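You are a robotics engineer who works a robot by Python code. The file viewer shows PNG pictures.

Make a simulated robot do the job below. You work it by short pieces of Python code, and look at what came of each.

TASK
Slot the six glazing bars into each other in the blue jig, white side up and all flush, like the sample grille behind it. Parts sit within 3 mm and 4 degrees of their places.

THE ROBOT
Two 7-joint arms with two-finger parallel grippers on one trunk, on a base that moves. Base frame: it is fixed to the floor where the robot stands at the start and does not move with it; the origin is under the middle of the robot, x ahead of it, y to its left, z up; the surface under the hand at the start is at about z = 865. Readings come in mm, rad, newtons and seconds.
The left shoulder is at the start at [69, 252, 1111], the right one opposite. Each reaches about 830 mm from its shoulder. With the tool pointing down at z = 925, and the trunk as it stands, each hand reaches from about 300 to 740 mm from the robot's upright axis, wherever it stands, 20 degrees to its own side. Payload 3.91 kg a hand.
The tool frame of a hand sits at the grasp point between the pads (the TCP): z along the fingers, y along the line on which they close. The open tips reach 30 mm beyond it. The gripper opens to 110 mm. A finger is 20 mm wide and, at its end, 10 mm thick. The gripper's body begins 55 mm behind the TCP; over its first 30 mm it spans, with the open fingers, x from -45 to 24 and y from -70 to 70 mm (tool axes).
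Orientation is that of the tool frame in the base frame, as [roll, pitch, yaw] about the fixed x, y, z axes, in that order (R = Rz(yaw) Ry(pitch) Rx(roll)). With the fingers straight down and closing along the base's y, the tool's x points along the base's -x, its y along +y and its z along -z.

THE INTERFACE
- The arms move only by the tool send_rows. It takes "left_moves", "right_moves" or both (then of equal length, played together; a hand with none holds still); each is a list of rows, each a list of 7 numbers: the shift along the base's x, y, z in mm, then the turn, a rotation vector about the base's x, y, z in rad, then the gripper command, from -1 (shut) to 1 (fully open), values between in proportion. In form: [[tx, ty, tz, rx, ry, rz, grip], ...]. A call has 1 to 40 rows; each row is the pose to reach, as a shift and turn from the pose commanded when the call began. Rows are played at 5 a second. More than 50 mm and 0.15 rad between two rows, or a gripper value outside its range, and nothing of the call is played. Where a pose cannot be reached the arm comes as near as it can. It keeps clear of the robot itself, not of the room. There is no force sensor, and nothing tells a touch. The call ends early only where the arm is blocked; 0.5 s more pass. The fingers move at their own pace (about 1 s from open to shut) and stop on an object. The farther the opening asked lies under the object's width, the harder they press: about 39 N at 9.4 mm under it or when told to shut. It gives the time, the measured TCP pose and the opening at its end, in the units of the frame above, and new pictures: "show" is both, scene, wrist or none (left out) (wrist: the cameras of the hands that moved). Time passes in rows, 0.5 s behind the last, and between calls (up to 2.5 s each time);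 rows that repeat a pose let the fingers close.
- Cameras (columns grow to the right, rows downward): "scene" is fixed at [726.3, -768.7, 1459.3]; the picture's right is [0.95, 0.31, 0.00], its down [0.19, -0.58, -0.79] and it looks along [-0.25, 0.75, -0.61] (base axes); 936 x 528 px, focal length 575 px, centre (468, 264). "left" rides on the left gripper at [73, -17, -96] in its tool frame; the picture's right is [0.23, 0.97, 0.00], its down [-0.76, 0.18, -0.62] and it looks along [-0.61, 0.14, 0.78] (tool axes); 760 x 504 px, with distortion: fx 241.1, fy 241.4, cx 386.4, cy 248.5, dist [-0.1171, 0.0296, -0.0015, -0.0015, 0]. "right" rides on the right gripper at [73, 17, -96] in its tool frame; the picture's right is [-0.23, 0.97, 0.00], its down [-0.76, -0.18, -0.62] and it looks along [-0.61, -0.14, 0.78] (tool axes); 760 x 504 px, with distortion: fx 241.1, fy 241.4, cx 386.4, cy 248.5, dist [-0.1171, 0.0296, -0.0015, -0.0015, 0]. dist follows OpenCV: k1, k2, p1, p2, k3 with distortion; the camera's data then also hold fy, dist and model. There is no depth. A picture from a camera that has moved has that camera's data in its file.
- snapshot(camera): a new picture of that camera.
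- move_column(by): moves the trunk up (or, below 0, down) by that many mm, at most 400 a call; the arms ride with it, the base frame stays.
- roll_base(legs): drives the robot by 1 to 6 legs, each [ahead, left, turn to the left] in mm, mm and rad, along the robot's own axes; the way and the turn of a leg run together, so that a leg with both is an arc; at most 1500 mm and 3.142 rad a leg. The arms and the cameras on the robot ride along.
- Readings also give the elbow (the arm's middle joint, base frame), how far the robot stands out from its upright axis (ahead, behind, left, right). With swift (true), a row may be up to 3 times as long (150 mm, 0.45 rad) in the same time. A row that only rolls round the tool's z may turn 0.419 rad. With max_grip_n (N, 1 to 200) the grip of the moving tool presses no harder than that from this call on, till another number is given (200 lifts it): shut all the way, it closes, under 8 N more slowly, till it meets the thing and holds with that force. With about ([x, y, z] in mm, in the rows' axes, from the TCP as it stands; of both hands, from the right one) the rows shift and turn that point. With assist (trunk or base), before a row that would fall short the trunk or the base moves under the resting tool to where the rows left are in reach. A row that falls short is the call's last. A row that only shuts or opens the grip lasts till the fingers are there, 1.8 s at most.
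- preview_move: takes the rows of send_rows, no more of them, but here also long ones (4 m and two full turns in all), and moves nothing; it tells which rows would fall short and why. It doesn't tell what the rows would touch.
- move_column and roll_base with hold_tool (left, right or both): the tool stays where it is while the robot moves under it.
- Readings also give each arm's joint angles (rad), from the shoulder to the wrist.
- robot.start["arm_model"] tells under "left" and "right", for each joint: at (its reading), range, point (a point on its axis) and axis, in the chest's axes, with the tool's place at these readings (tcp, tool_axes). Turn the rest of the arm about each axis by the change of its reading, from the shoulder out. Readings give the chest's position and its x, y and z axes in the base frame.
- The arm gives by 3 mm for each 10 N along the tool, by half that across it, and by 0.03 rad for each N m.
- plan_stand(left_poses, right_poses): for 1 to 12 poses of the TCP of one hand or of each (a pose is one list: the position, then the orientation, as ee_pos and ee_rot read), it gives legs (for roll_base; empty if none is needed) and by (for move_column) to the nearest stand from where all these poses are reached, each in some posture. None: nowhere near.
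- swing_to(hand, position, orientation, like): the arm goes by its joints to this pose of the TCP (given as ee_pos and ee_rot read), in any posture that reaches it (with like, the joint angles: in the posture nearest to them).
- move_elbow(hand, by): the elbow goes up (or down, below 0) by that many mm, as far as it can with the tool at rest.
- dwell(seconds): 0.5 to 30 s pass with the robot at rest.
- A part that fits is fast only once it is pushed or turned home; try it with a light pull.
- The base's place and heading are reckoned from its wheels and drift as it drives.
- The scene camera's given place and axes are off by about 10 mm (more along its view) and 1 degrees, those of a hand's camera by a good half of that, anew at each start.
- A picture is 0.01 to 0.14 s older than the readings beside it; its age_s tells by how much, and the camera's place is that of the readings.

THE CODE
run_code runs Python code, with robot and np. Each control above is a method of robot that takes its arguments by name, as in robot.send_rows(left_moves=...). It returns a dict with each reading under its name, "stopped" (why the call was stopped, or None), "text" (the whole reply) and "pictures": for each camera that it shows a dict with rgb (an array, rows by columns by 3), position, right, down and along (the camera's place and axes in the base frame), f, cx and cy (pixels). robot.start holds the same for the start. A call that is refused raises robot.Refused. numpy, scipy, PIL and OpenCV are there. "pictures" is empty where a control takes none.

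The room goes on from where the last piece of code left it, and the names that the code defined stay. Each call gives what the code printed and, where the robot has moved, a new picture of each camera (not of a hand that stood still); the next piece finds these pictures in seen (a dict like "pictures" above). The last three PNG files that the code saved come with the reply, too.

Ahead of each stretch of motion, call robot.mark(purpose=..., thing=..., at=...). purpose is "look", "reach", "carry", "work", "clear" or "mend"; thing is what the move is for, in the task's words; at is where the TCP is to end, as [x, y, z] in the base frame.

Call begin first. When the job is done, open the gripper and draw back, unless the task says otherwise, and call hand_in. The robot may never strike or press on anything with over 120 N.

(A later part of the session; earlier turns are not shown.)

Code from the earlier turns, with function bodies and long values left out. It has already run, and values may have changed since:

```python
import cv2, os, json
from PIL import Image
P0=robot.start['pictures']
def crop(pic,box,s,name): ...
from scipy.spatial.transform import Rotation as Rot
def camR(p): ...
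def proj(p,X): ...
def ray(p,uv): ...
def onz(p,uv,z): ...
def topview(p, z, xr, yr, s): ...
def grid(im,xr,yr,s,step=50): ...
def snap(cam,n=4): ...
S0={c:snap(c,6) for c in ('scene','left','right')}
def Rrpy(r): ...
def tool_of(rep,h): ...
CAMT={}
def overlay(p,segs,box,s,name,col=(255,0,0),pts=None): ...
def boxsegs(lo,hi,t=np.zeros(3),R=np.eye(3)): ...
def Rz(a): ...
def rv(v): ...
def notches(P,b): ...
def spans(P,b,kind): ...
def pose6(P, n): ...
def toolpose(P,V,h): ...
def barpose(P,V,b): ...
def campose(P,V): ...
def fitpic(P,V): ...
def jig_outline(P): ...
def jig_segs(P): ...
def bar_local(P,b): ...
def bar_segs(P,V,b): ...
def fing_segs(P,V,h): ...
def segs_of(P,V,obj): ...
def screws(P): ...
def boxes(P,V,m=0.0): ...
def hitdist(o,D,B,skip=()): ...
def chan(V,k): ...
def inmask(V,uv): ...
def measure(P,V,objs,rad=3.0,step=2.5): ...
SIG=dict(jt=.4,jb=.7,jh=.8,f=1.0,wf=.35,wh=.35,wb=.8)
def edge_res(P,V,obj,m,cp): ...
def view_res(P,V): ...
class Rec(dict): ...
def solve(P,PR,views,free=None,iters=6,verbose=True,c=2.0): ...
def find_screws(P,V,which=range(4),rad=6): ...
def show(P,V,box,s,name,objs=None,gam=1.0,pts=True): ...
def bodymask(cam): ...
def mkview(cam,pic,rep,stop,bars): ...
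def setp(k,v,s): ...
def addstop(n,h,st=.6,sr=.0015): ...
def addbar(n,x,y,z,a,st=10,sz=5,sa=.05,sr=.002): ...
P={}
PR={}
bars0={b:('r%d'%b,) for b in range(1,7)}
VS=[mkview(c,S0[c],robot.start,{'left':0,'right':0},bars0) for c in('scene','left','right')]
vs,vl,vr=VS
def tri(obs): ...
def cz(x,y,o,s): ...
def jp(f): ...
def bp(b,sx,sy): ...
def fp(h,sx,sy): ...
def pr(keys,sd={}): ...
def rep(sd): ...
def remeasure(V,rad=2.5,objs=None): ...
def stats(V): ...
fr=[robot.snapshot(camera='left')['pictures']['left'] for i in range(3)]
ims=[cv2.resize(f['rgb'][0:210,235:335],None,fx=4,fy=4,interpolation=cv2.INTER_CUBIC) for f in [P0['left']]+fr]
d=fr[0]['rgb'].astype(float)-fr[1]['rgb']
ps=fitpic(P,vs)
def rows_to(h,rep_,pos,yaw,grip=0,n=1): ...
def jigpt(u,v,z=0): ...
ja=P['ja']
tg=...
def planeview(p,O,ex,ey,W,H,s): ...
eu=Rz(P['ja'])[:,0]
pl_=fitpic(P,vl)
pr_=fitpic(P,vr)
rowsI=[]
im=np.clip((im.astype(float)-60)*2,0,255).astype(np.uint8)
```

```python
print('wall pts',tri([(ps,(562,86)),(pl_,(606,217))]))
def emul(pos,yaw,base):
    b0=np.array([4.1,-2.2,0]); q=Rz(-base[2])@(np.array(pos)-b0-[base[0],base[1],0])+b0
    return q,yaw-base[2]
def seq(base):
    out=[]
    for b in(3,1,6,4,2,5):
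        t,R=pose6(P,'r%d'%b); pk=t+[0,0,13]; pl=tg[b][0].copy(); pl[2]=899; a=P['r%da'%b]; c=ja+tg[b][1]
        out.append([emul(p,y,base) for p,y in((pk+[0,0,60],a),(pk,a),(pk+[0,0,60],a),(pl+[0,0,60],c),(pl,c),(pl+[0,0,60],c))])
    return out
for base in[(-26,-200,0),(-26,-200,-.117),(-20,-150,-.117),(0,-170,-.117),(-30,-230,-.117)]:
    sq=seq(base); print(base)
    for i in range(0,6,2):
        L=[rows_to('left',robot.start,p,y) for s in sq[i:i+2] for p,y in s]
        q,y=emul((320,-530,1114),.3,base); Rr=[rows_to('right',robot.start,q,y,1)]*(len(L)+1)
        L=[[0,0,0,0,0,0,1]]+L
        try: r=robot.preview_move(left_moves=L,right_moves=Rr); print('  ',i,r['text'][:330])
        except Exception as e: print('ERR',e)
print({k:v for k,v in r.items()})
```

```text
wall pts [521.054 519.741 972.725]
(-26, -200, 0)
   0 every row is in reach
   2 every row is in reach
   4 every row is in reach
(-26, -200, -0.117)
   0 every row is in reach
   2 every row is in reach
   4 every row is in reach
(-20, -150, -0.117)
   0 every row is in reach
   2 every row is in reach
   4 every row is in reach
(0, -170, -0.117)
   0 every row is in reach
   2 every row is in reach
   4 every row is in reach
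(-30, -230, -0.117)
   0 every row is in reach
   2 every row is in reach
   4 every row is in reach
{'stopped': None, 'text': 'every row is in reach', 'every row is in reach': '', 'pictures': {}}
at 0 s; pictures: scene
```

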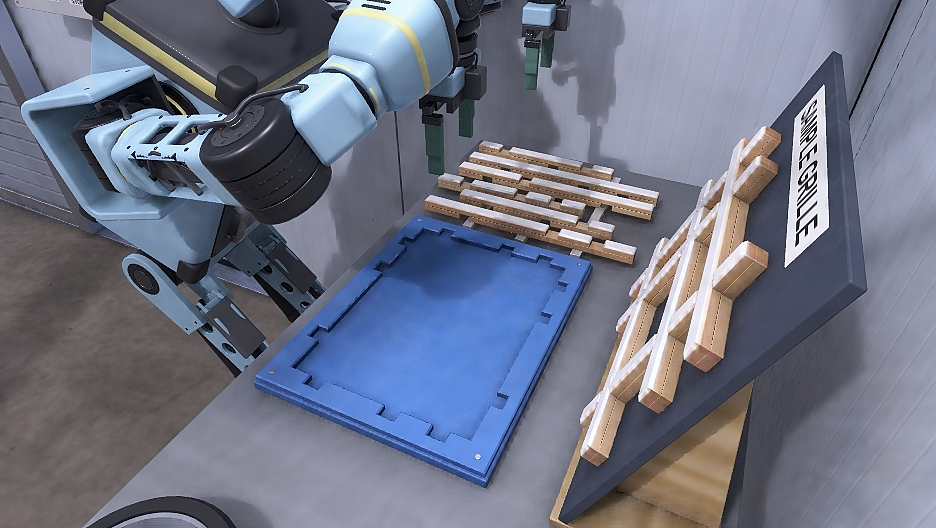

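```python
robot.mark(purpose='reach',thing='glazing bar with three notches on top',at=[484,179,896])
r=robot.roll_base(legs=[[-26,-200,0]])
print(r['text']); last=r
```

```text
time_s: 2.5
left_ee_pos: [492.2, 54.0, 1115.6]
left_ee_rot: [-3.139, 0.0, -3.141]
left_gripper_width: 110.1
left_joint angles: [2.267, 0.738, -1.25, 1.602, 1.742, -2.011, 0.927]
left_elbow: [301.4, 258.4, 1169.2]
right_ee_pos: [445.8, -276.8, 1115.8]
right_ee_rot: [3.141, 0.0, 3.14]
right_gripper_width: 110.1
right_joint angles: [2.307, 0.386, -1.281, 1.649, -1.312, 1.922, -1.799]
right_elbow: [352.8, -548.7, 1190.2]
trunk travel left (down, up): [-375.0, 139.0]
robot x, y, heading: [-21.6, -198.8, -0.001]
stands out: [570.0, 299.0, 532.0, 420.0]
chest position: [26.4, -197.8, 1120.5]
chest axes: [[0.8748, 0.0001, -0.4844], [-0.0005, 1.0, -0.0006], [0.4844, 0.0008, 0.8748]]
at 2 s; pictures: scene, right, left
```

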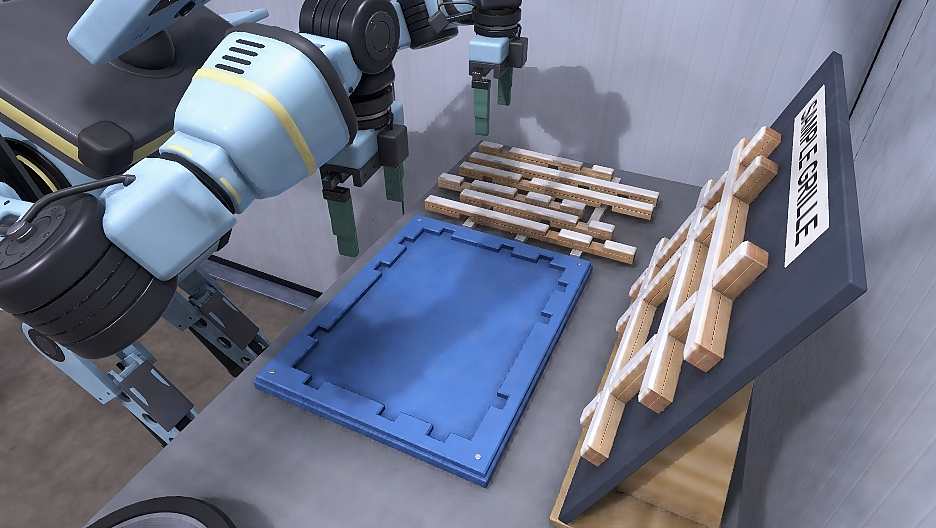

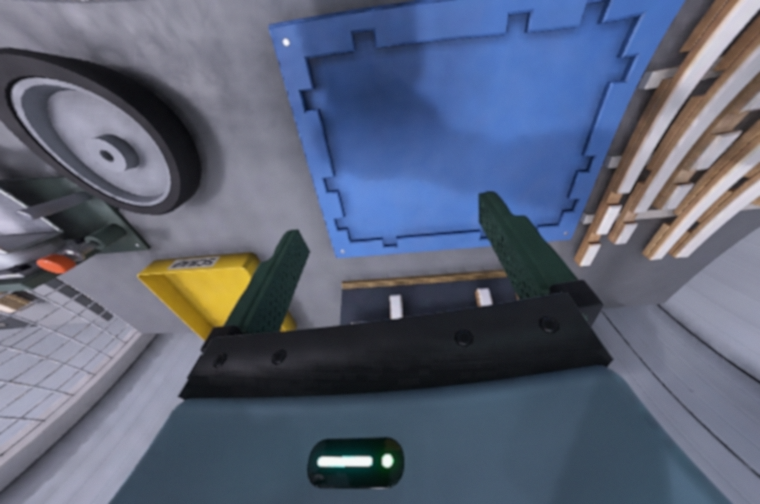

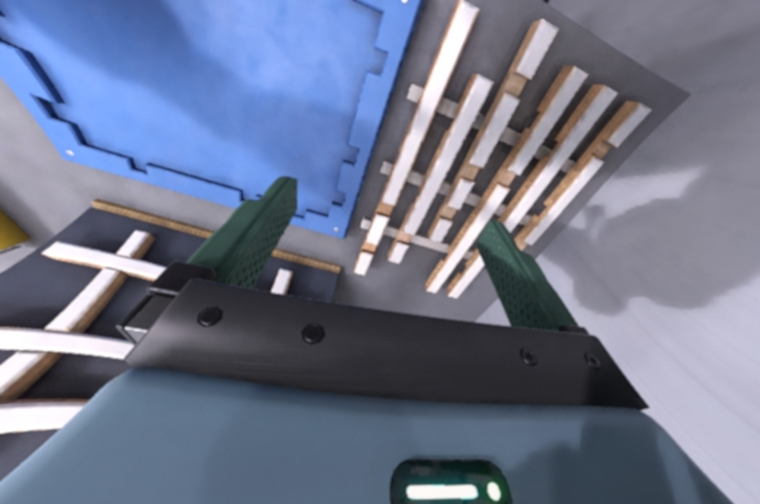

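```python
lib2=r'''
def toolpose(P,V,h):
    t,R=V['tool'][h]; n='T%s%s'%(V['stop'][h],h[0])
    if n+'0' in P:
        t=t+np.array([P[n+str(i)] for i in range(3)]); R=rv([P[n+str(i)] for i in range(3,6)])@R
    if V['stop'][h]==0:
        Q=Rz(P['Ba']); t=Q@t+np.array([P['Bx'],P['By'],0]); R=Q@R
    return t,R
def snap(cam,n=3):
    ps=[robot.snapshot(camera=cam)['pictures'][cam] for i in range(n)]
    p=dict(ps[-1]); st=np.array([q['rgb'] for q in ps]).astype(np.float32)
    p['rgbf']=st.mean(0); p['rgb']=np.clip(p['rgbf']+0.5,0,255).astype(np.uint8); return p
def fk(h,q,rep_):
    m=robot.start['arm_model'][h]; R=np.eye(3); t=np.zeros(3)
    for a,p,q0,qq in zip(m['axis'],m['point'],m['at'],q):
        a=np.array(a)/np.linalg.norm(a); Q=rv(a*(qq-q0)); p=np.array(p); t=t+R@(p-Q@p); R=R@Q
    C=np.array(rep_['chest axes']).T; c=np.array(rep_['chest position'])
    return c+C@(t+R@np.array(m['tcp'])), C@R@np.array(m['tool_axes']).T
'''
exec(lib2); open('lib2.py','w').write(lib2)
setp('Bx',0,3);setp('By',0,3);setp('Ba',0,.006)
S1={c:snap(c) for c in('scene','left','right')}
for h in('left','right'):
  for rp,pp in((robot.start,P0[h]),(last,last['pictures'][h]),(last,S1[h])):
    t,R=tool_of(rp,h); tf,Rf=fk(h,rp[h+'_joint angles'],rp)
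    print(h,R.T@(pp['position']-t),Rot.from_matrix((camR(pp)@R).T@CAMT[h][1]).as_rotvec()*1000,'fk-ee',tf-t,Rot.from_matrix(Rf@R.T).as_rotvec()*1000)
addstop(1,'left');addstop(1,'right')
V1=[mkview(c,S1[c],last,{'left':1,'right':1},bars0) for c in('scene','left','right')]
for V in V1[1:]:
    find_screws(P,V,rad=7); print(V['scr'],proj(fitpic(P,V),screws(P)).round(1).tolist())
show(P,V1[1],(0,0,700,340),2,'a.png');show(P,V1[2],(250,0,760,300),2.5,'b.png');
```

```text
Traceback (most recent call last):
  File "code13", line 25, in <module>
    for rp,pp in((robot.start,P0[h]),(last,last['pictures'][h]),(last,S1[h])):
                                           ~~~~~~~~~~~~~~~~^^^
KeyError: 'left'
at 2 s; pictures: none, as the robot has not moved
```

```python
for h in('left','right'):
  for rp,pp in((robot.start,P0[h]),(last,seen[h] if h in seen else S1[h]),(last,S1[h])):
    t,R=tool_of(rp,h); tf,Rf=fk(h,rp[h+'_joint angles'],rp)
    print(h,R.T@(pp['position']-t),Rot.from_matrix((camR(pp)@R).T@CAMT[h][1]).as_rotvec()*1000,'fk-ee',tf-t,Rot.from_matrix(Rf@R.T).as_rotvec()*1000)
addstop(1,'left');addstop(1,'right')
V1=[mkview(c,S1[c],last,{'left':1,'right':1},bars0) for c in('scene','left','right')]
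for V in V1[1:]:
    find_screws(P,V,rad=7); print(V['scr'],proj(fitpic(P,V),screws(P)).round(1).tolist())
show(P,V1[1],(0,0,700,340),2,'a.png');show(P,V1[2],(250,0,760,300),2.5,'b.png');
```

```text
left [ 72.209 -16.014 -95.591] [0. 0. 0.] fk-ee [-0.474 -0.043  0.223] [0.412 0.602 0.788]
left [ 73.509 -16.2   -94.058] [-2.286  0.289 -0.397] fk-ee [-0.319  0.675  0.009] [1.786 0.741 1.274]
left [ 73.509 -16.2   -94.058] [-2.286  0.289 -0.397] fk-ee [-0.319  0.675  0.009] [1.786 0.741 1.274]
right [ 71.825  15.543 -96.791] [0. 0. 0.] fk-ee [ 0.528 -0.666 -0.272] [-1.266  1.452 -0.278]
right [ 73.127  16.84  -94.79 ] [ 1.182 -1.559 -0.207] fk-ee [ 0.151  0.129 -1.181] [-1.892  1.588  0.209]
right [ 73.127  16.84  -94.79 ] [ 1.182 -1.559 -0.207] fk-ee [ 0.151  0.129 -1.181] [-1.892  1.588  0.209]
{1: array([ 69.677, 152.28 ]), 2: array([335.614, 228.777])} [[-2724.4, -2891.4], [71.3, 151.8], [336.6, 228.6], [404.7, -2.3]]
{0: array([285.633,  41.761]), 1: array([342.036, 250.833]), 2: array([565.034, 232.745])} [[286.1, 40.4], [342.8, 249.9], [565.8, 231.4], [685.4, -29.7]]
at 2 s; pictures: a.png, b.png
```

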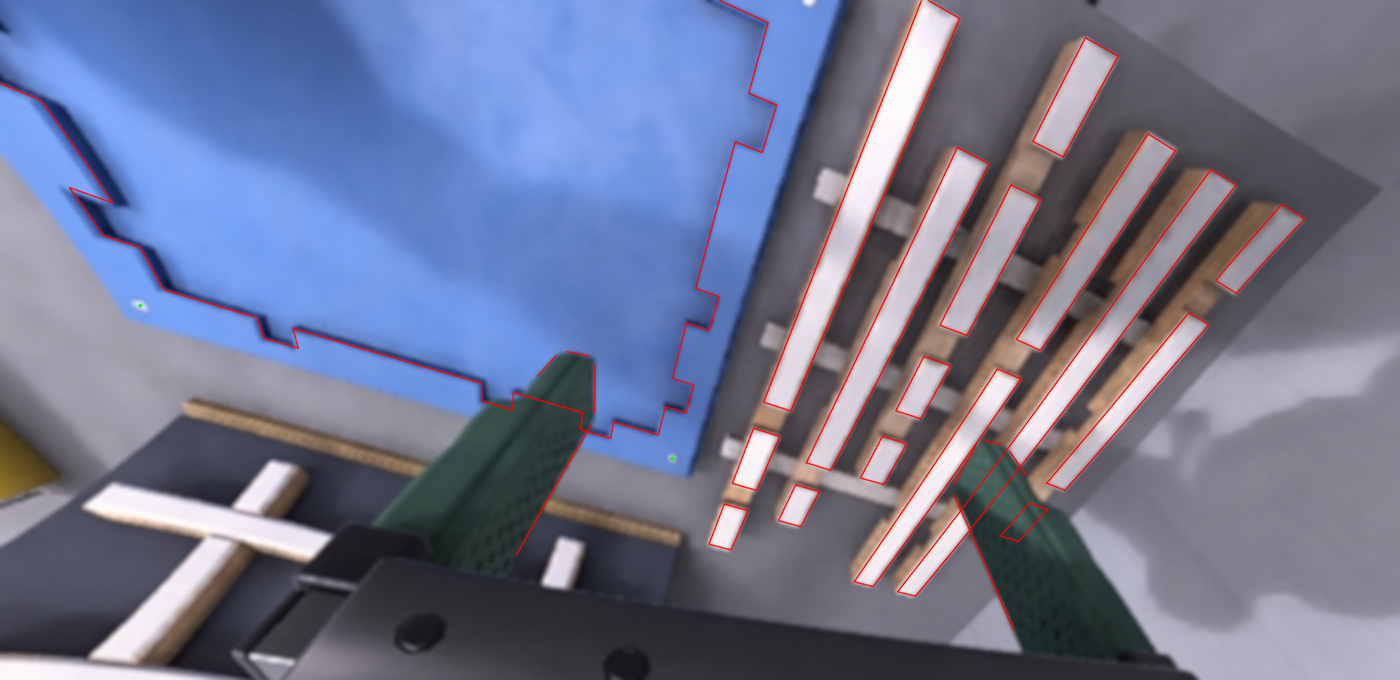

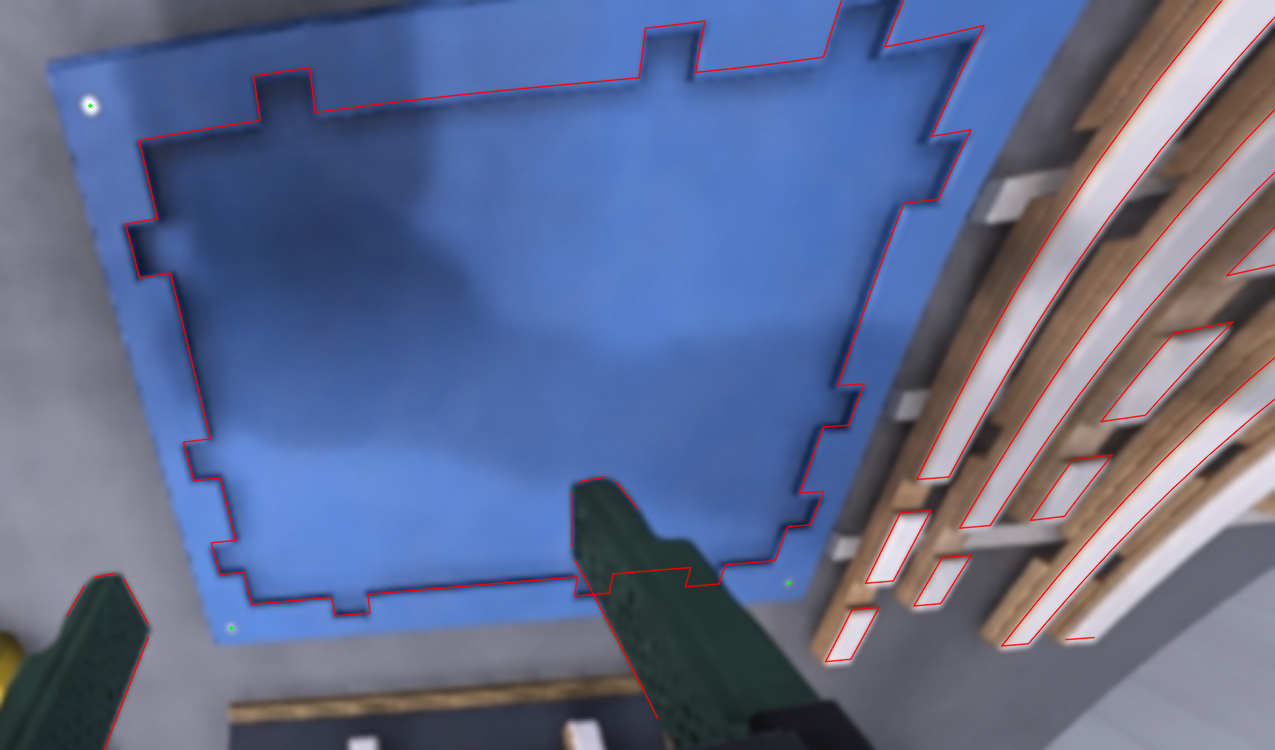

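```python
lib3=r'''
def best_tool(h,rp,campic=None):
    t,R=tool_of(rp,h); tf,Rf=fk(h,rp[h+'_joint angles'],rp); T=[t,tf]; U,_,Vt=np.linalg.svd(Rf); Rs=[R,U@Vt]; wt=[1,.8]; wr=[1,.5]
    if campic is not None:
        pc,Rc=CAMT[h]; R3=camR(campic).T@Rc; Rs.append(R3); wr.append(1)
    Rm=Rot.from_matrix(np.array(Rs)).mean(wr).as_matrix()
    if campic is not None: T.append(campic['position']-Rm@pc); wt.append(1)
    return np.average(T,0,wt),Rm
def newstop(rp,bars,cams=('scene','left','right'),n=3):
    k=len(STOPS); pics={c:snap(c,n) for c in cams}; STOPS.append((rp,pics)); out=[]
    for h in('left','right'):
        if h in pics: addstop(k,h,.4,.001)
    tl={h:best_tool(h,rp,pics.get(h)) for h in('left','right')}
    for c in cams:
        V=mkview(c,pics[c],rp,{'left':k,'right':k},bars); V['tool']=dict(tl); V['pts']=[]; out.append(V)
    return out
'''
exec(lib3); open('lib3.py','w').write(lib3)
STOPS=[(robot.start,S0),(last,S1)]
M=np.diag([1,-1,1.]); Mc=np.diag([-1,1,1.])
Rs=[camR(pp[h])@tool_of(rp,h)[1] if h=='left' else Mc@camR(pp[h])@tool_of(rp,h)[1]@M for rp,pp in STOPS for h in('left','right')]
Rm=Rot.from_matrix(np.array(Rs)).mean().as_matrix(); print(Rm)
old={h:CAMT[h] for h in CAMT}
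CAMT['left']=(np.array([72.8,-16.5,-95.6]),Rm); CAMT['right']=(np.array([72.8,16.5,-95.6]),Mc@Rm@M)
for h in CAMT:
    for i in range(3): P['c'+h+str(i)]+=(old[h][0]-CAMT[h][0])[i]
for k,(vv,(rp,pp)) in enumerate(zip((VS,V1),STOPS)):
    for h in('left','right'): addstop(k,h,.4,.001)
    for V in vv: V['tool']={h:best_tool(h,rp,pp[h]) for h in('left','right')}
V1[0]['mask'][:260,:410]=False; V1[0]['mask'][:140,:]=False
find_screws(P,V1[0],which=(1,2,3))
ALL=VS+V1
sd=solve(P,PR,ALL)
for rad in(3,2.2,2):
    for V in ALL: remeasure(V,rad)
    sd=solve(P,PR,ALL)
rep(sd); pr(['Bx','By','Ba'],sd)
for b in range(1,7): pr(['r%d%s'%(b,k) for k in 'xyzarp'],sd)
for k in(0,1):
    for h in 'lr': pr(['T%d%s%d'%(k,h,i) for i in range(6)],sd)
for V in V1: stats(V)
```

```text
[[ 0.227  0.974 -0.001]
 [-0.762  0.177 -0.623]
 [-0.606  0.142  0.782]]
fit rms 0.415 n 4738 params 129
fit rms 0.361 n 9172 params 129
fit rms 0.328 n 8857 params 129
fit rms 0.333 n 8946 params 129
jx=489.04(0.66)  jy=-182.18(0.34)  jz=871.97(1.18)  ja=-0.1171(0.0012)  dj=7.01(0.25)  a=134.99(0.28)  b=184.94(0.33)  slS=303.03(0.63)  slL=403.02(0.71)  ws=24.70(0.29)  L1=-89.81(0.19)  L2=25.26(0.11)  L3=95.33(0.18)  S1=135.22(0.26)  S2=55.15(0.14)  S3=-115.30(0.23)  sa=151.99(0.27)  sb=201.94(0.35)  w=21.39(0.21)  h=21.26(0.30)  wn=23.98(0.21)  lenS=299.18(0.54)  lenL=400.14(0.71)  fg=0.69(0.35)  fx=9.59(0.14)  fz=29.60(0.30)  ft=9.30(0.27)
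cscene0=4.06(1.39)  cscene1=-4.73(1.15)  cscene2=5.11(1.09)  cscene3=-0.0037(0.0006)  cscene4=-0.0026(0.0005)  cscene5=0.0083(0.0013)
cleft0=-4.26(0.46)  cleft1=-3.46(0.21)  cleft2=4.28(0.86)  cleft3=0.0047(0.0009)  cleft4=-0.0065(0.0012)  cleft5=0.0033(0.0013)
cright0=5.84(0.51)  cright1=2.58(0.23)  cright2=-0.00(0.86)  cright3=0.0083(0.0008)  cright4=0.0008(0.0010)  cright5=-0.0032(0.0012)
bsjt=-0.24(0.13)  bsjb=0.63(0.16)  bsjh=-0.08(0.17)  bsf=0.00(0.00)  bswf=-0.54(0.14)  bswh=-0.15(0.13)  bswb=0.09(0.18)
bljt=0.01(0.14)  bljb=0.55(0.17)  bljh=0.22(0.17)  blf=0.10(0.27)  blwf=-0.43(0.10)  blwh=0.06(0.09)  blwb=-0.22(0.12)
brjt=-0.13(0.13)  brjb=0.92(0.15)  brjh=-0.05(0.16)  brf=0.09(0.25)  brwf=-0.68(0.12)  brwh=-0.29(0.11)  brwb=0.20(0.18)
Bx=0.48(0.48)  By=0.05(0.69)  Ba=-0.0004(0.0010)
r1x=549.72(0.71)  r1y=77.77(0.44)  r1z=883.08(1.15)  r1a=-0.1189(0.0014)  r1r=0.0013(0.0020)  r1p=-0.0011(0.0008)
r2x=555.37(0.72)  r2y=127.87(0.50)  r2z=882.96(1.15)  r2a=-0.1185(0.0016)  r2r=0.0004(0.0019)  r2p=-0.0010(0.0010)
r3x=492.66(0.69)  r3y=178.48(0.55)  r3z=883.03(1.15)  r3a=-0.0820(0.0015)  r3r=0.0016(0.0019)  r3p=-0.0012(0.0010)
r4x=567.55(0.77)  r4y=227.19(0.63)  r4z=883.24(1.16)  r4a=-0.1176(0.0015)  r4r=0.0002(0.0020)  r4p=0.0001(0.0009)
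r5x=573.06(0.82)  r5y=276.89(0.72)  r5z=883.25(1.17)  r5a=-0.1170(0.0018)  r5r=0.0013(0.0020)  r5p=0.0004(0.0012)
r6x=526.58(0.80)  r6y=338.94(0.80)  r6z=883.22(1.17)  r6a=-0.1291(0.0017)  r6r=-0.0004(0.0020)  r6p=-0.0004(0.0011)
T0l0=0.18(0.35)  T0l1=-0.24(0.35)  T0l2=0.10(0.28)  T0l3=0.0001(0.0008)  T0l4=0.0002(0.0009)  T0l5=0.0003(0.0008)
T0r0=-0.17(0.35)  T0r1=0.24(0.35)  T0r2=0.39(0.26)  T0r3=0.0003(0.0007)  T0r4=-0.0002(0.0008)  T0r5=0.0001(0.0008)
T1l0=0.20(0.34)  T1l1=-0.07(0.35)  T1l2=-0.08(0.26)  T1l3=-0.0008(0.0008)  T1l4=-0.0003(0.0009)  T1l5=0.0002(0.0008)
T1r0=-0.23(0.35)  T1r1=0.10(0.35)  T1r2=-0.43(0.28)  T1r3=-0.0006(0.0007)  T1r4=0.0003(0.0008)  T1r5=0.0003(0.0008)
scene jig:jb n132 -0.01±0.37,jh n162 0.12±0.35,jt n132 -0.02±0.20 | 1:wb n76 0.11±0.44,wf n73 0.08±0.14,wh n74 -0.05±0.09 | 2:wb n6 -0.09±0.15,wf n56 0.03±0.07,wh n56 -0.02±0.09 | 3:wb n8 -0.09±0.13,wf n42 -0.11±0.32,wh n42 -0.06±0.12 | 4:wb n27 -0.11±0.25,wf n74 -0.07±0.30,wh n73 -0.01±0.09 | 5:wf n77 -0.25±0.29,wh n76 -0.02±0.09 | 6:wf n45 0.09±0.34,wh n41 0.06±0.14
left jig:jb n116 -0.00±0.24,jh n75 0.81±0.91,jt n122 -0.03±0.21 | 1:wf n108 0.62±0.42,wh n115 0.39±0.30 | 2:wb n51 -0.03±0.27,wf n77 0.00±0.34,wh n87 0.03±0.23 | 3:wb n88 0.05±0.19,wf n84 -0.35±0.25,wh n92 -0.12±0.28 | 4:wb n82 -0.00±0.48,wf n102 0.03±0.22,wh n94 -0.10±0.23 | 5:wb n62 0.01±0.56,wf n84 -0.67±0.11,wh n89 -0.08±0.18 | 6:wb n59 -0.09±0.38,wf n63 -0.01±0.27,wh n68 0.09±0.12 | left:f n82 0.01±0.49
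right jig:jb n168 -0.20±0.38,jh n26 -0.33±0.31,jt n206 -0.06±0.22 | 1:wb n88 0.14±0.25,wf n111 0.15±0.19,wh n113 -0.08±0.11 | 2:wb n26 -0.10±0.13,wf n91 -0.18±0.13,wh n84 -0.15±0.15 | 3:wf n48 -0.70±0.45,wh n43 -0.09±0.27 | 4:wb n27 -0.41±0.30,wf n60 -0.25±0.22,wh n56 -0.14±0.13 | 5:wf n43 -0.90±0.18,wh n39 -0.13±0.46 | right:f n77 0.07±0.16
at 2 s; pictures: none, as the robot has not moved
```

```python
for k,v in dict(a=135,b=185,sa=152,sb=202,L1=-90,L2=25,L3=95,S1=135,S2=55,S3=-115).items(): setp(k,v,.12)
for k,v,s in(('lenS',300,.3),('lenL',400,.3),('w',22,.2),('h',22,.4),('slS',303,.5),('slL',403,.5),('ws',25,.4),('wn',24,.4),('dj',7.5,.6)): setp(k,v,s)
sd=solve(P,PR,ALL); rep(sd)
lib4=r'''
from scipy.spatial.transform import Slerp
FL=np.diag([-1.,1,-1])
def gcmd(w): return float(np.clip(2*w/110.-1,-1,1))
def blend(pts,rads):
    pts=[np.array(p,float) for p in pts]; out=[pts[0]]
    for i in range(1,len(pts)-1):
        a,b,c=pts[i-1:i+2]; r=rads[i-1]; ra,rb=(r,r) if np.isscalar(r) else r
        la,lb=np.linalg.norm(a-b),np.linalg.norm(c-b)
        p=b+(a-b)/la*min(ra,la); q=b+(c-b)/lb*min(rb,lb)
        for s in np.linspace(0,1,20): out.append((1-s)**2*p+2*s*(1-s)*b+s*s*q)
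    out.append(pts[-1]); out=np.array(out); L=np.r_[0,np.cumsum(np.linalg.norm(np.diff(out,axis=0),axis=1))]
    return out,L
def prof(n,ramp=.3):
    t=np.linspace(0,1,401); v=np.minimum(1,np.minimum(t,1-t)/ramp); v=np.sin(v*np.pi/2)**1.5; s=np.cumsum(v); s=(s-s[0])/(s[-1]-s[0])
    return np.interp(np.arange(1,n+1)/n,t,s)
def sstep(x): x=np.clip(x,0,1); return x*x*(3-2*x)*.5+x*.5
def plan(cur,way,Rt,rads=(),g0=0,g1=None,gwin=(0,1),rwin=(0,1),n=None,vmax=40,wmax=.135,ramp=.3):
    t,R=cur; pts,L=blend([t]+list(way),rads); w=Rot.from_matrix(Rt@R.T).as_rotvec(); g1=g0 if g1 is None else g1
    for m in ([n] if n else range(2,41)):
        s=prof(m,ramp); X=np.stack([np.interp(s*L[-1],L,pts[:,k]) for k in range(3)],1)-t
        W=sstep((s-rwin[0])/(rwin[1]-rwin[0]))[:,None]*w; g=g0+(g1-g0)*np.clip((s-gwin[0])/(gwin[1]-gwin[0]),0,1)
        rows=np.c_[X,W,g]; d=np.diff(np.vstack([np.zeros(7),rows]),axis=0)
        if np.linalg.norm(d[:,:3],axis=1).max()<=vmax and np.linalg.norm(d[:,3:6],axis=1).max()<=wmax: break
    return np.round(rows,5).tolist()
def graspose(b,s,dz=13):
    t,R=pose6(P,'r%d'%b); a=P['r%da'%b]; return t+Rz(a)@np.array([s,0,dz]),Rz(a)@FL
def brief(r):
    print('stopped',r['stopped'],'t',r.get('time_s'),'L',r.get('left_ee_pos'),r.get('left_ee_rot'),'gw',r.get('left_gripper_width'),'q',r.get('left_joint angles'),'elb',r.get('left_elbow'),'chest',r.get('chest position'))
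    if r['stopped'] or 'short' in r['text']: print(r['text'])
'''
exec(lib4); open('lib4.py','w').write(lib4)
cur=toolpose(P,V1[1],'left'); curR=toolpose(P,V1[2],'right')
g,Rg=graspose(3,-8); hov=g+[0,0,42]
Lr=plan(cur,[hov+[0,0,70],hov],Rg,rads=[(120,60)],g0=1,g1=gcmd(33),gwin=(0,.8),rwin=(0,.8),n=11)
Rr=plan(curR,[np.array([305,-520,1116.])],Rz(.3)@FL,g0=1,n=11)
print(np.array(Lr)); print(np.array(Rr)[-1],g)
print(robot.preview_move(left_moves=Lr,right_moves=Rr)['text'])
```

```text
fit rms 0.334 n 8946 params 129
jx=489.02(0.56)  jy=-182.19(0.33)  jz=872.08(0.85)  ja=-0.1171(0.0012)  dj=7.12(0.23)  a=135.00(0.08)  b=184.96(0.08)  slS=303.04(0.23)  slL=403.04(0.20)  ws=24.90(0.17)  L1=-89.95(0.08)  L2=25.09(0.07)  L3=95.13(0.08)  S1=135.07(0.09)  S2=55.06(0.08)  S3=-115.10(0.09)  sa=151.97(0.09)  sb=201.95(0.10)  w=21.71(0.13)  h=21.46(0.24)  wn=23.72(0.15)  lenS=299.66(0.19)  lenL=400.20(0.22)  fg=0.69(0.32)  fx=9.60(0.14)  fz=29.60(0.30)  ft=9.31(0.27)
cscene0=3.60(1.10)  cscene1=-4.35(0.54)  cscene2=5.09(1.04)  cscene3=-0.0040(0.0005)  cscene4=-0.0029(0.0005)  cscene5=0.0081(0.0012)
cleft0=-4.30(0.43)  cleft1=-3.44(0.21)  cleft2=4.25(0.81)  cleft3=0.0049(0.0009)  cleft4=-0.0061(0.0011)  cleft5=0.0033(0.0012)
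cright0=5.85(0.48)  cright1=2.57(0.22)  cright2=-0.01(0.82)  cright3=0.0083(0.0008)  cright4=0.0008(0.0009)  cright5=-0.0033(0.0012)
bsjt=-0.34(0.12)  bsjb=0.69(0.15)  bsjh=-0.11(0.13)  bsf=0.00(0.00)  bswf=-0.59(0.13)  bswh=0.00(0.13)  bswb=0.13(0.16)
bljt=-0.04(0.12)  bljb=0.55(0.15)  bljh=0.16(0.14)  blf=0.10(0.26)  blwf=-0.33(0.09)  blwh=0.18(0.07)  blwb=-0.08(0.11)
brjt=-0.17(0.10)  brjb=0.92(0.13)  brjh=-0.17(0.14)  brf=0.09(0.25)  brwf=-0.60(0.11)  brwh=-0.17(0.09)  brwb=0.40(0.16)
[[  -0.162    2.778   -2.378    0.       0.      -0.001    0.971]
 [  -0.819   14.035  -12.016    0.       0.      -0.006    0.856]
 [  -1.91    32.742  -28.033    0.001    0.      -0.016    0.664]
 [  -3.116   53.411  -46.546    0.001    0.      -0.031    0.447]
 [  -4.261   73.036  -66.213    0.002    0.      -0.047    0.23 ]
 [  -5.316   91.122  -87.302    0.002    0.      -0.063    0.014]
 [  -6.235  106.877 -110.177    0.002    0.      -0.076   -0.203]
 [  -6.935  118.866 -135.158    0.003    0.      -0.084   -0.4  ]
 [  -7.255  124.356 -158.925    0.003    0.      -0.084   -0.4  ]
 [  -7.28   124.789 -173.417    0.003    0.      -0.084   -0.4  ]
 [  -7.28   124.789 -176.841    0.003    0.      -0.084   -0.4  ]]
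[-140.498 -243.457    1.244    0.001   -0.       0.301    1.   ] [484.775 179.058 896.106]
every row is in reach
at 2 s; pictures: scene
```

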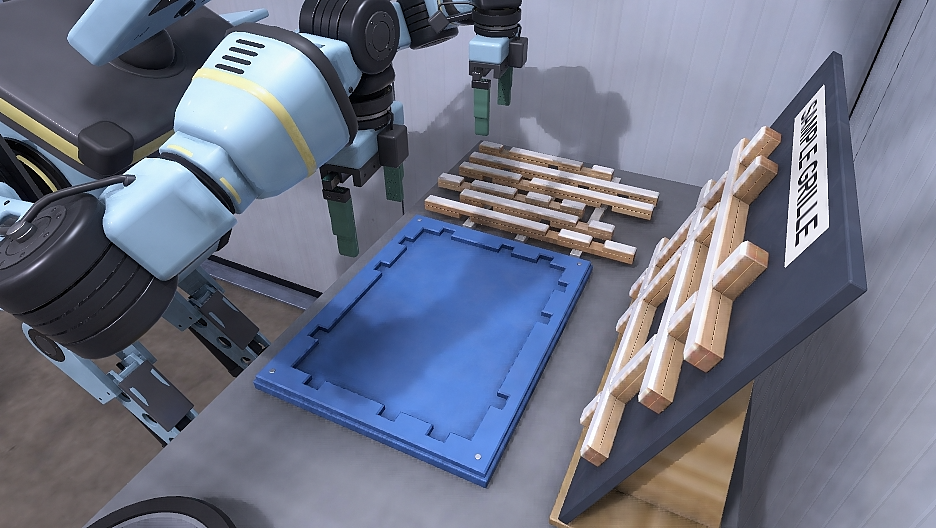

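```python
print(onz(fitpic(P,V1[2]),[(150,247),(0,180),(0,50),(100,155)],856))
robot.mark(purpose='reach',thing='glazing bar with three notches on top',at=g.round(1).tolist())
last=robot.send_rows(left_moves=Lr,right_moves=Rr); brief(last); print(last['right_ee_pos'],last['right_elbow'],last['right_joint angles'])
V2=newstop(last,bars0); print(V2[1]['tool']['left'][0]-hov, Rot.from_matrix(V2[1]['tool']['left'][1]@Rg.T).as_rotvec())
show(P,V2[1],(0,0,760,400),1.8,'a.png');
```

```text
[[ 531.831 -806.299  856.   ]
 [ 362.584 -919.531  856.   ]
 [ 252.793 -701.98   856.   ]
 [ 359.126 -726.231  856.   ]]
stopped None t 5.1 L [484.9, 177.5, 936.8] [-3.141, -0.004, 3.058] gw 33.4 q [2.119, 1.1, -1.59, 1.737, 1.597, -1.593, 0.553] elb [221.2, 335.6, 1121.0] chest [25.9, -199.5, 1122.3]
[304.2, -520.7, 1115.8] [158.0, -760.2, 1173.7] [2.496, 1.258, -1.332, 2.246, -1.033, 1.965, -2.328]
[ 0.093 -2.137 -1.757] [ 0.001  0.004 -0.002]
at 5 s; pictures: scene, right, left, a.png
```

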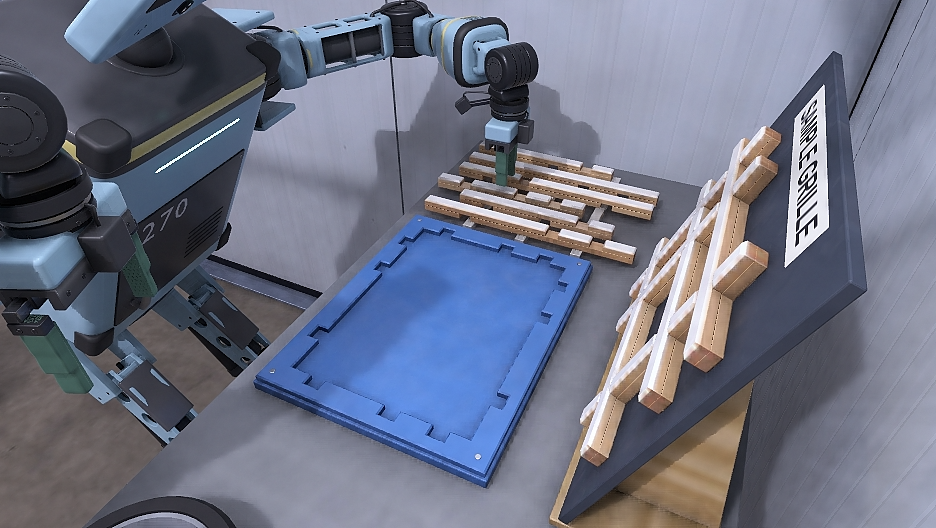

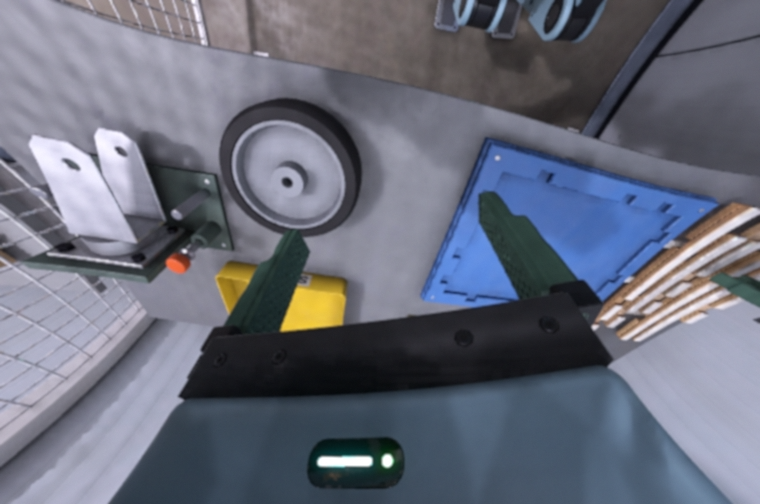

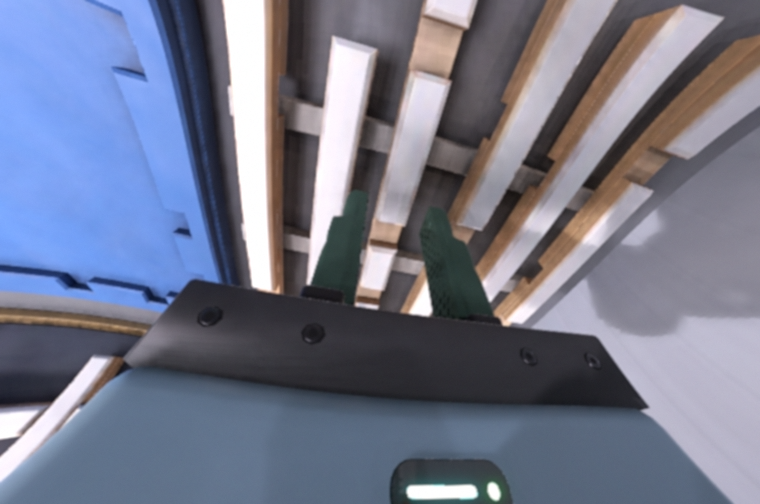

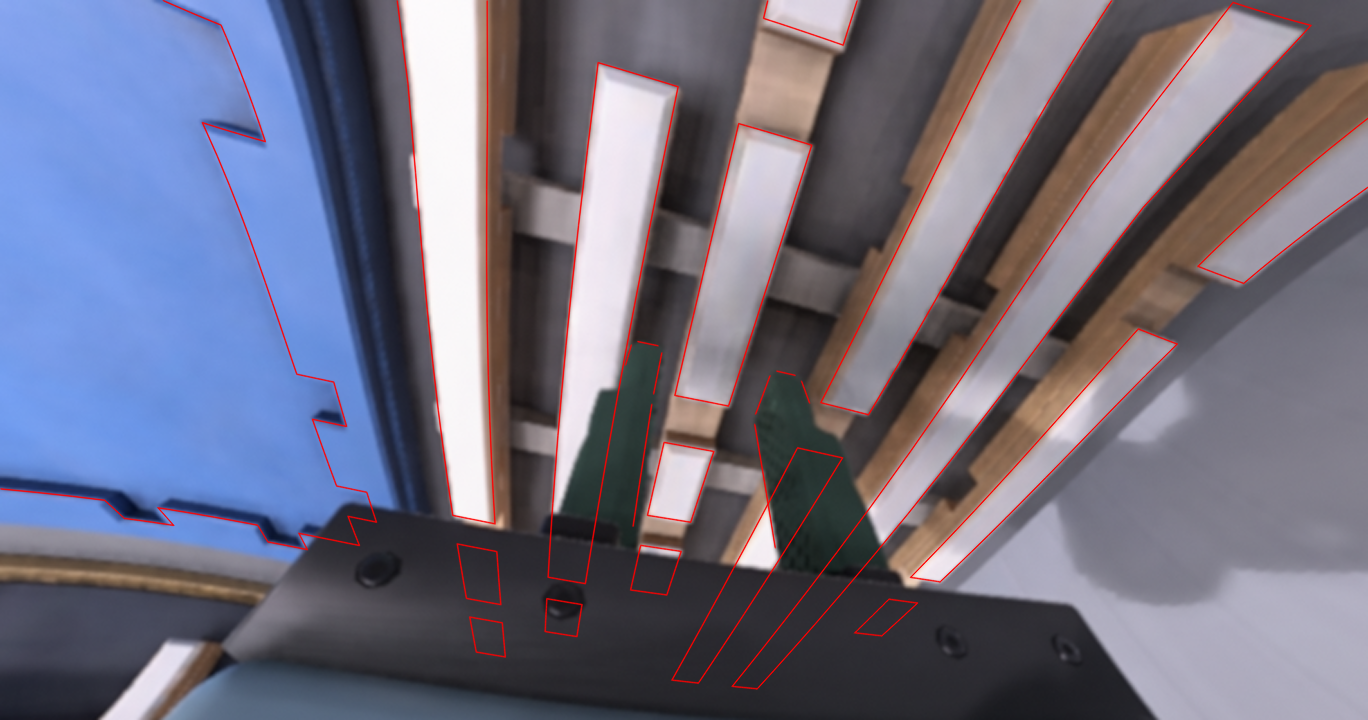

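```python
crop(V2[1]['pic'],(310,0,490,130),7,'a.png')
crop(V2[1]['pic'],(560,0,760,220),5,'b.png')
crop(V2[1]['pic'],(330,170,500,320),7,'c.png')
```

```text
at 5 s; pictures: a.png, b.png, c.png
```

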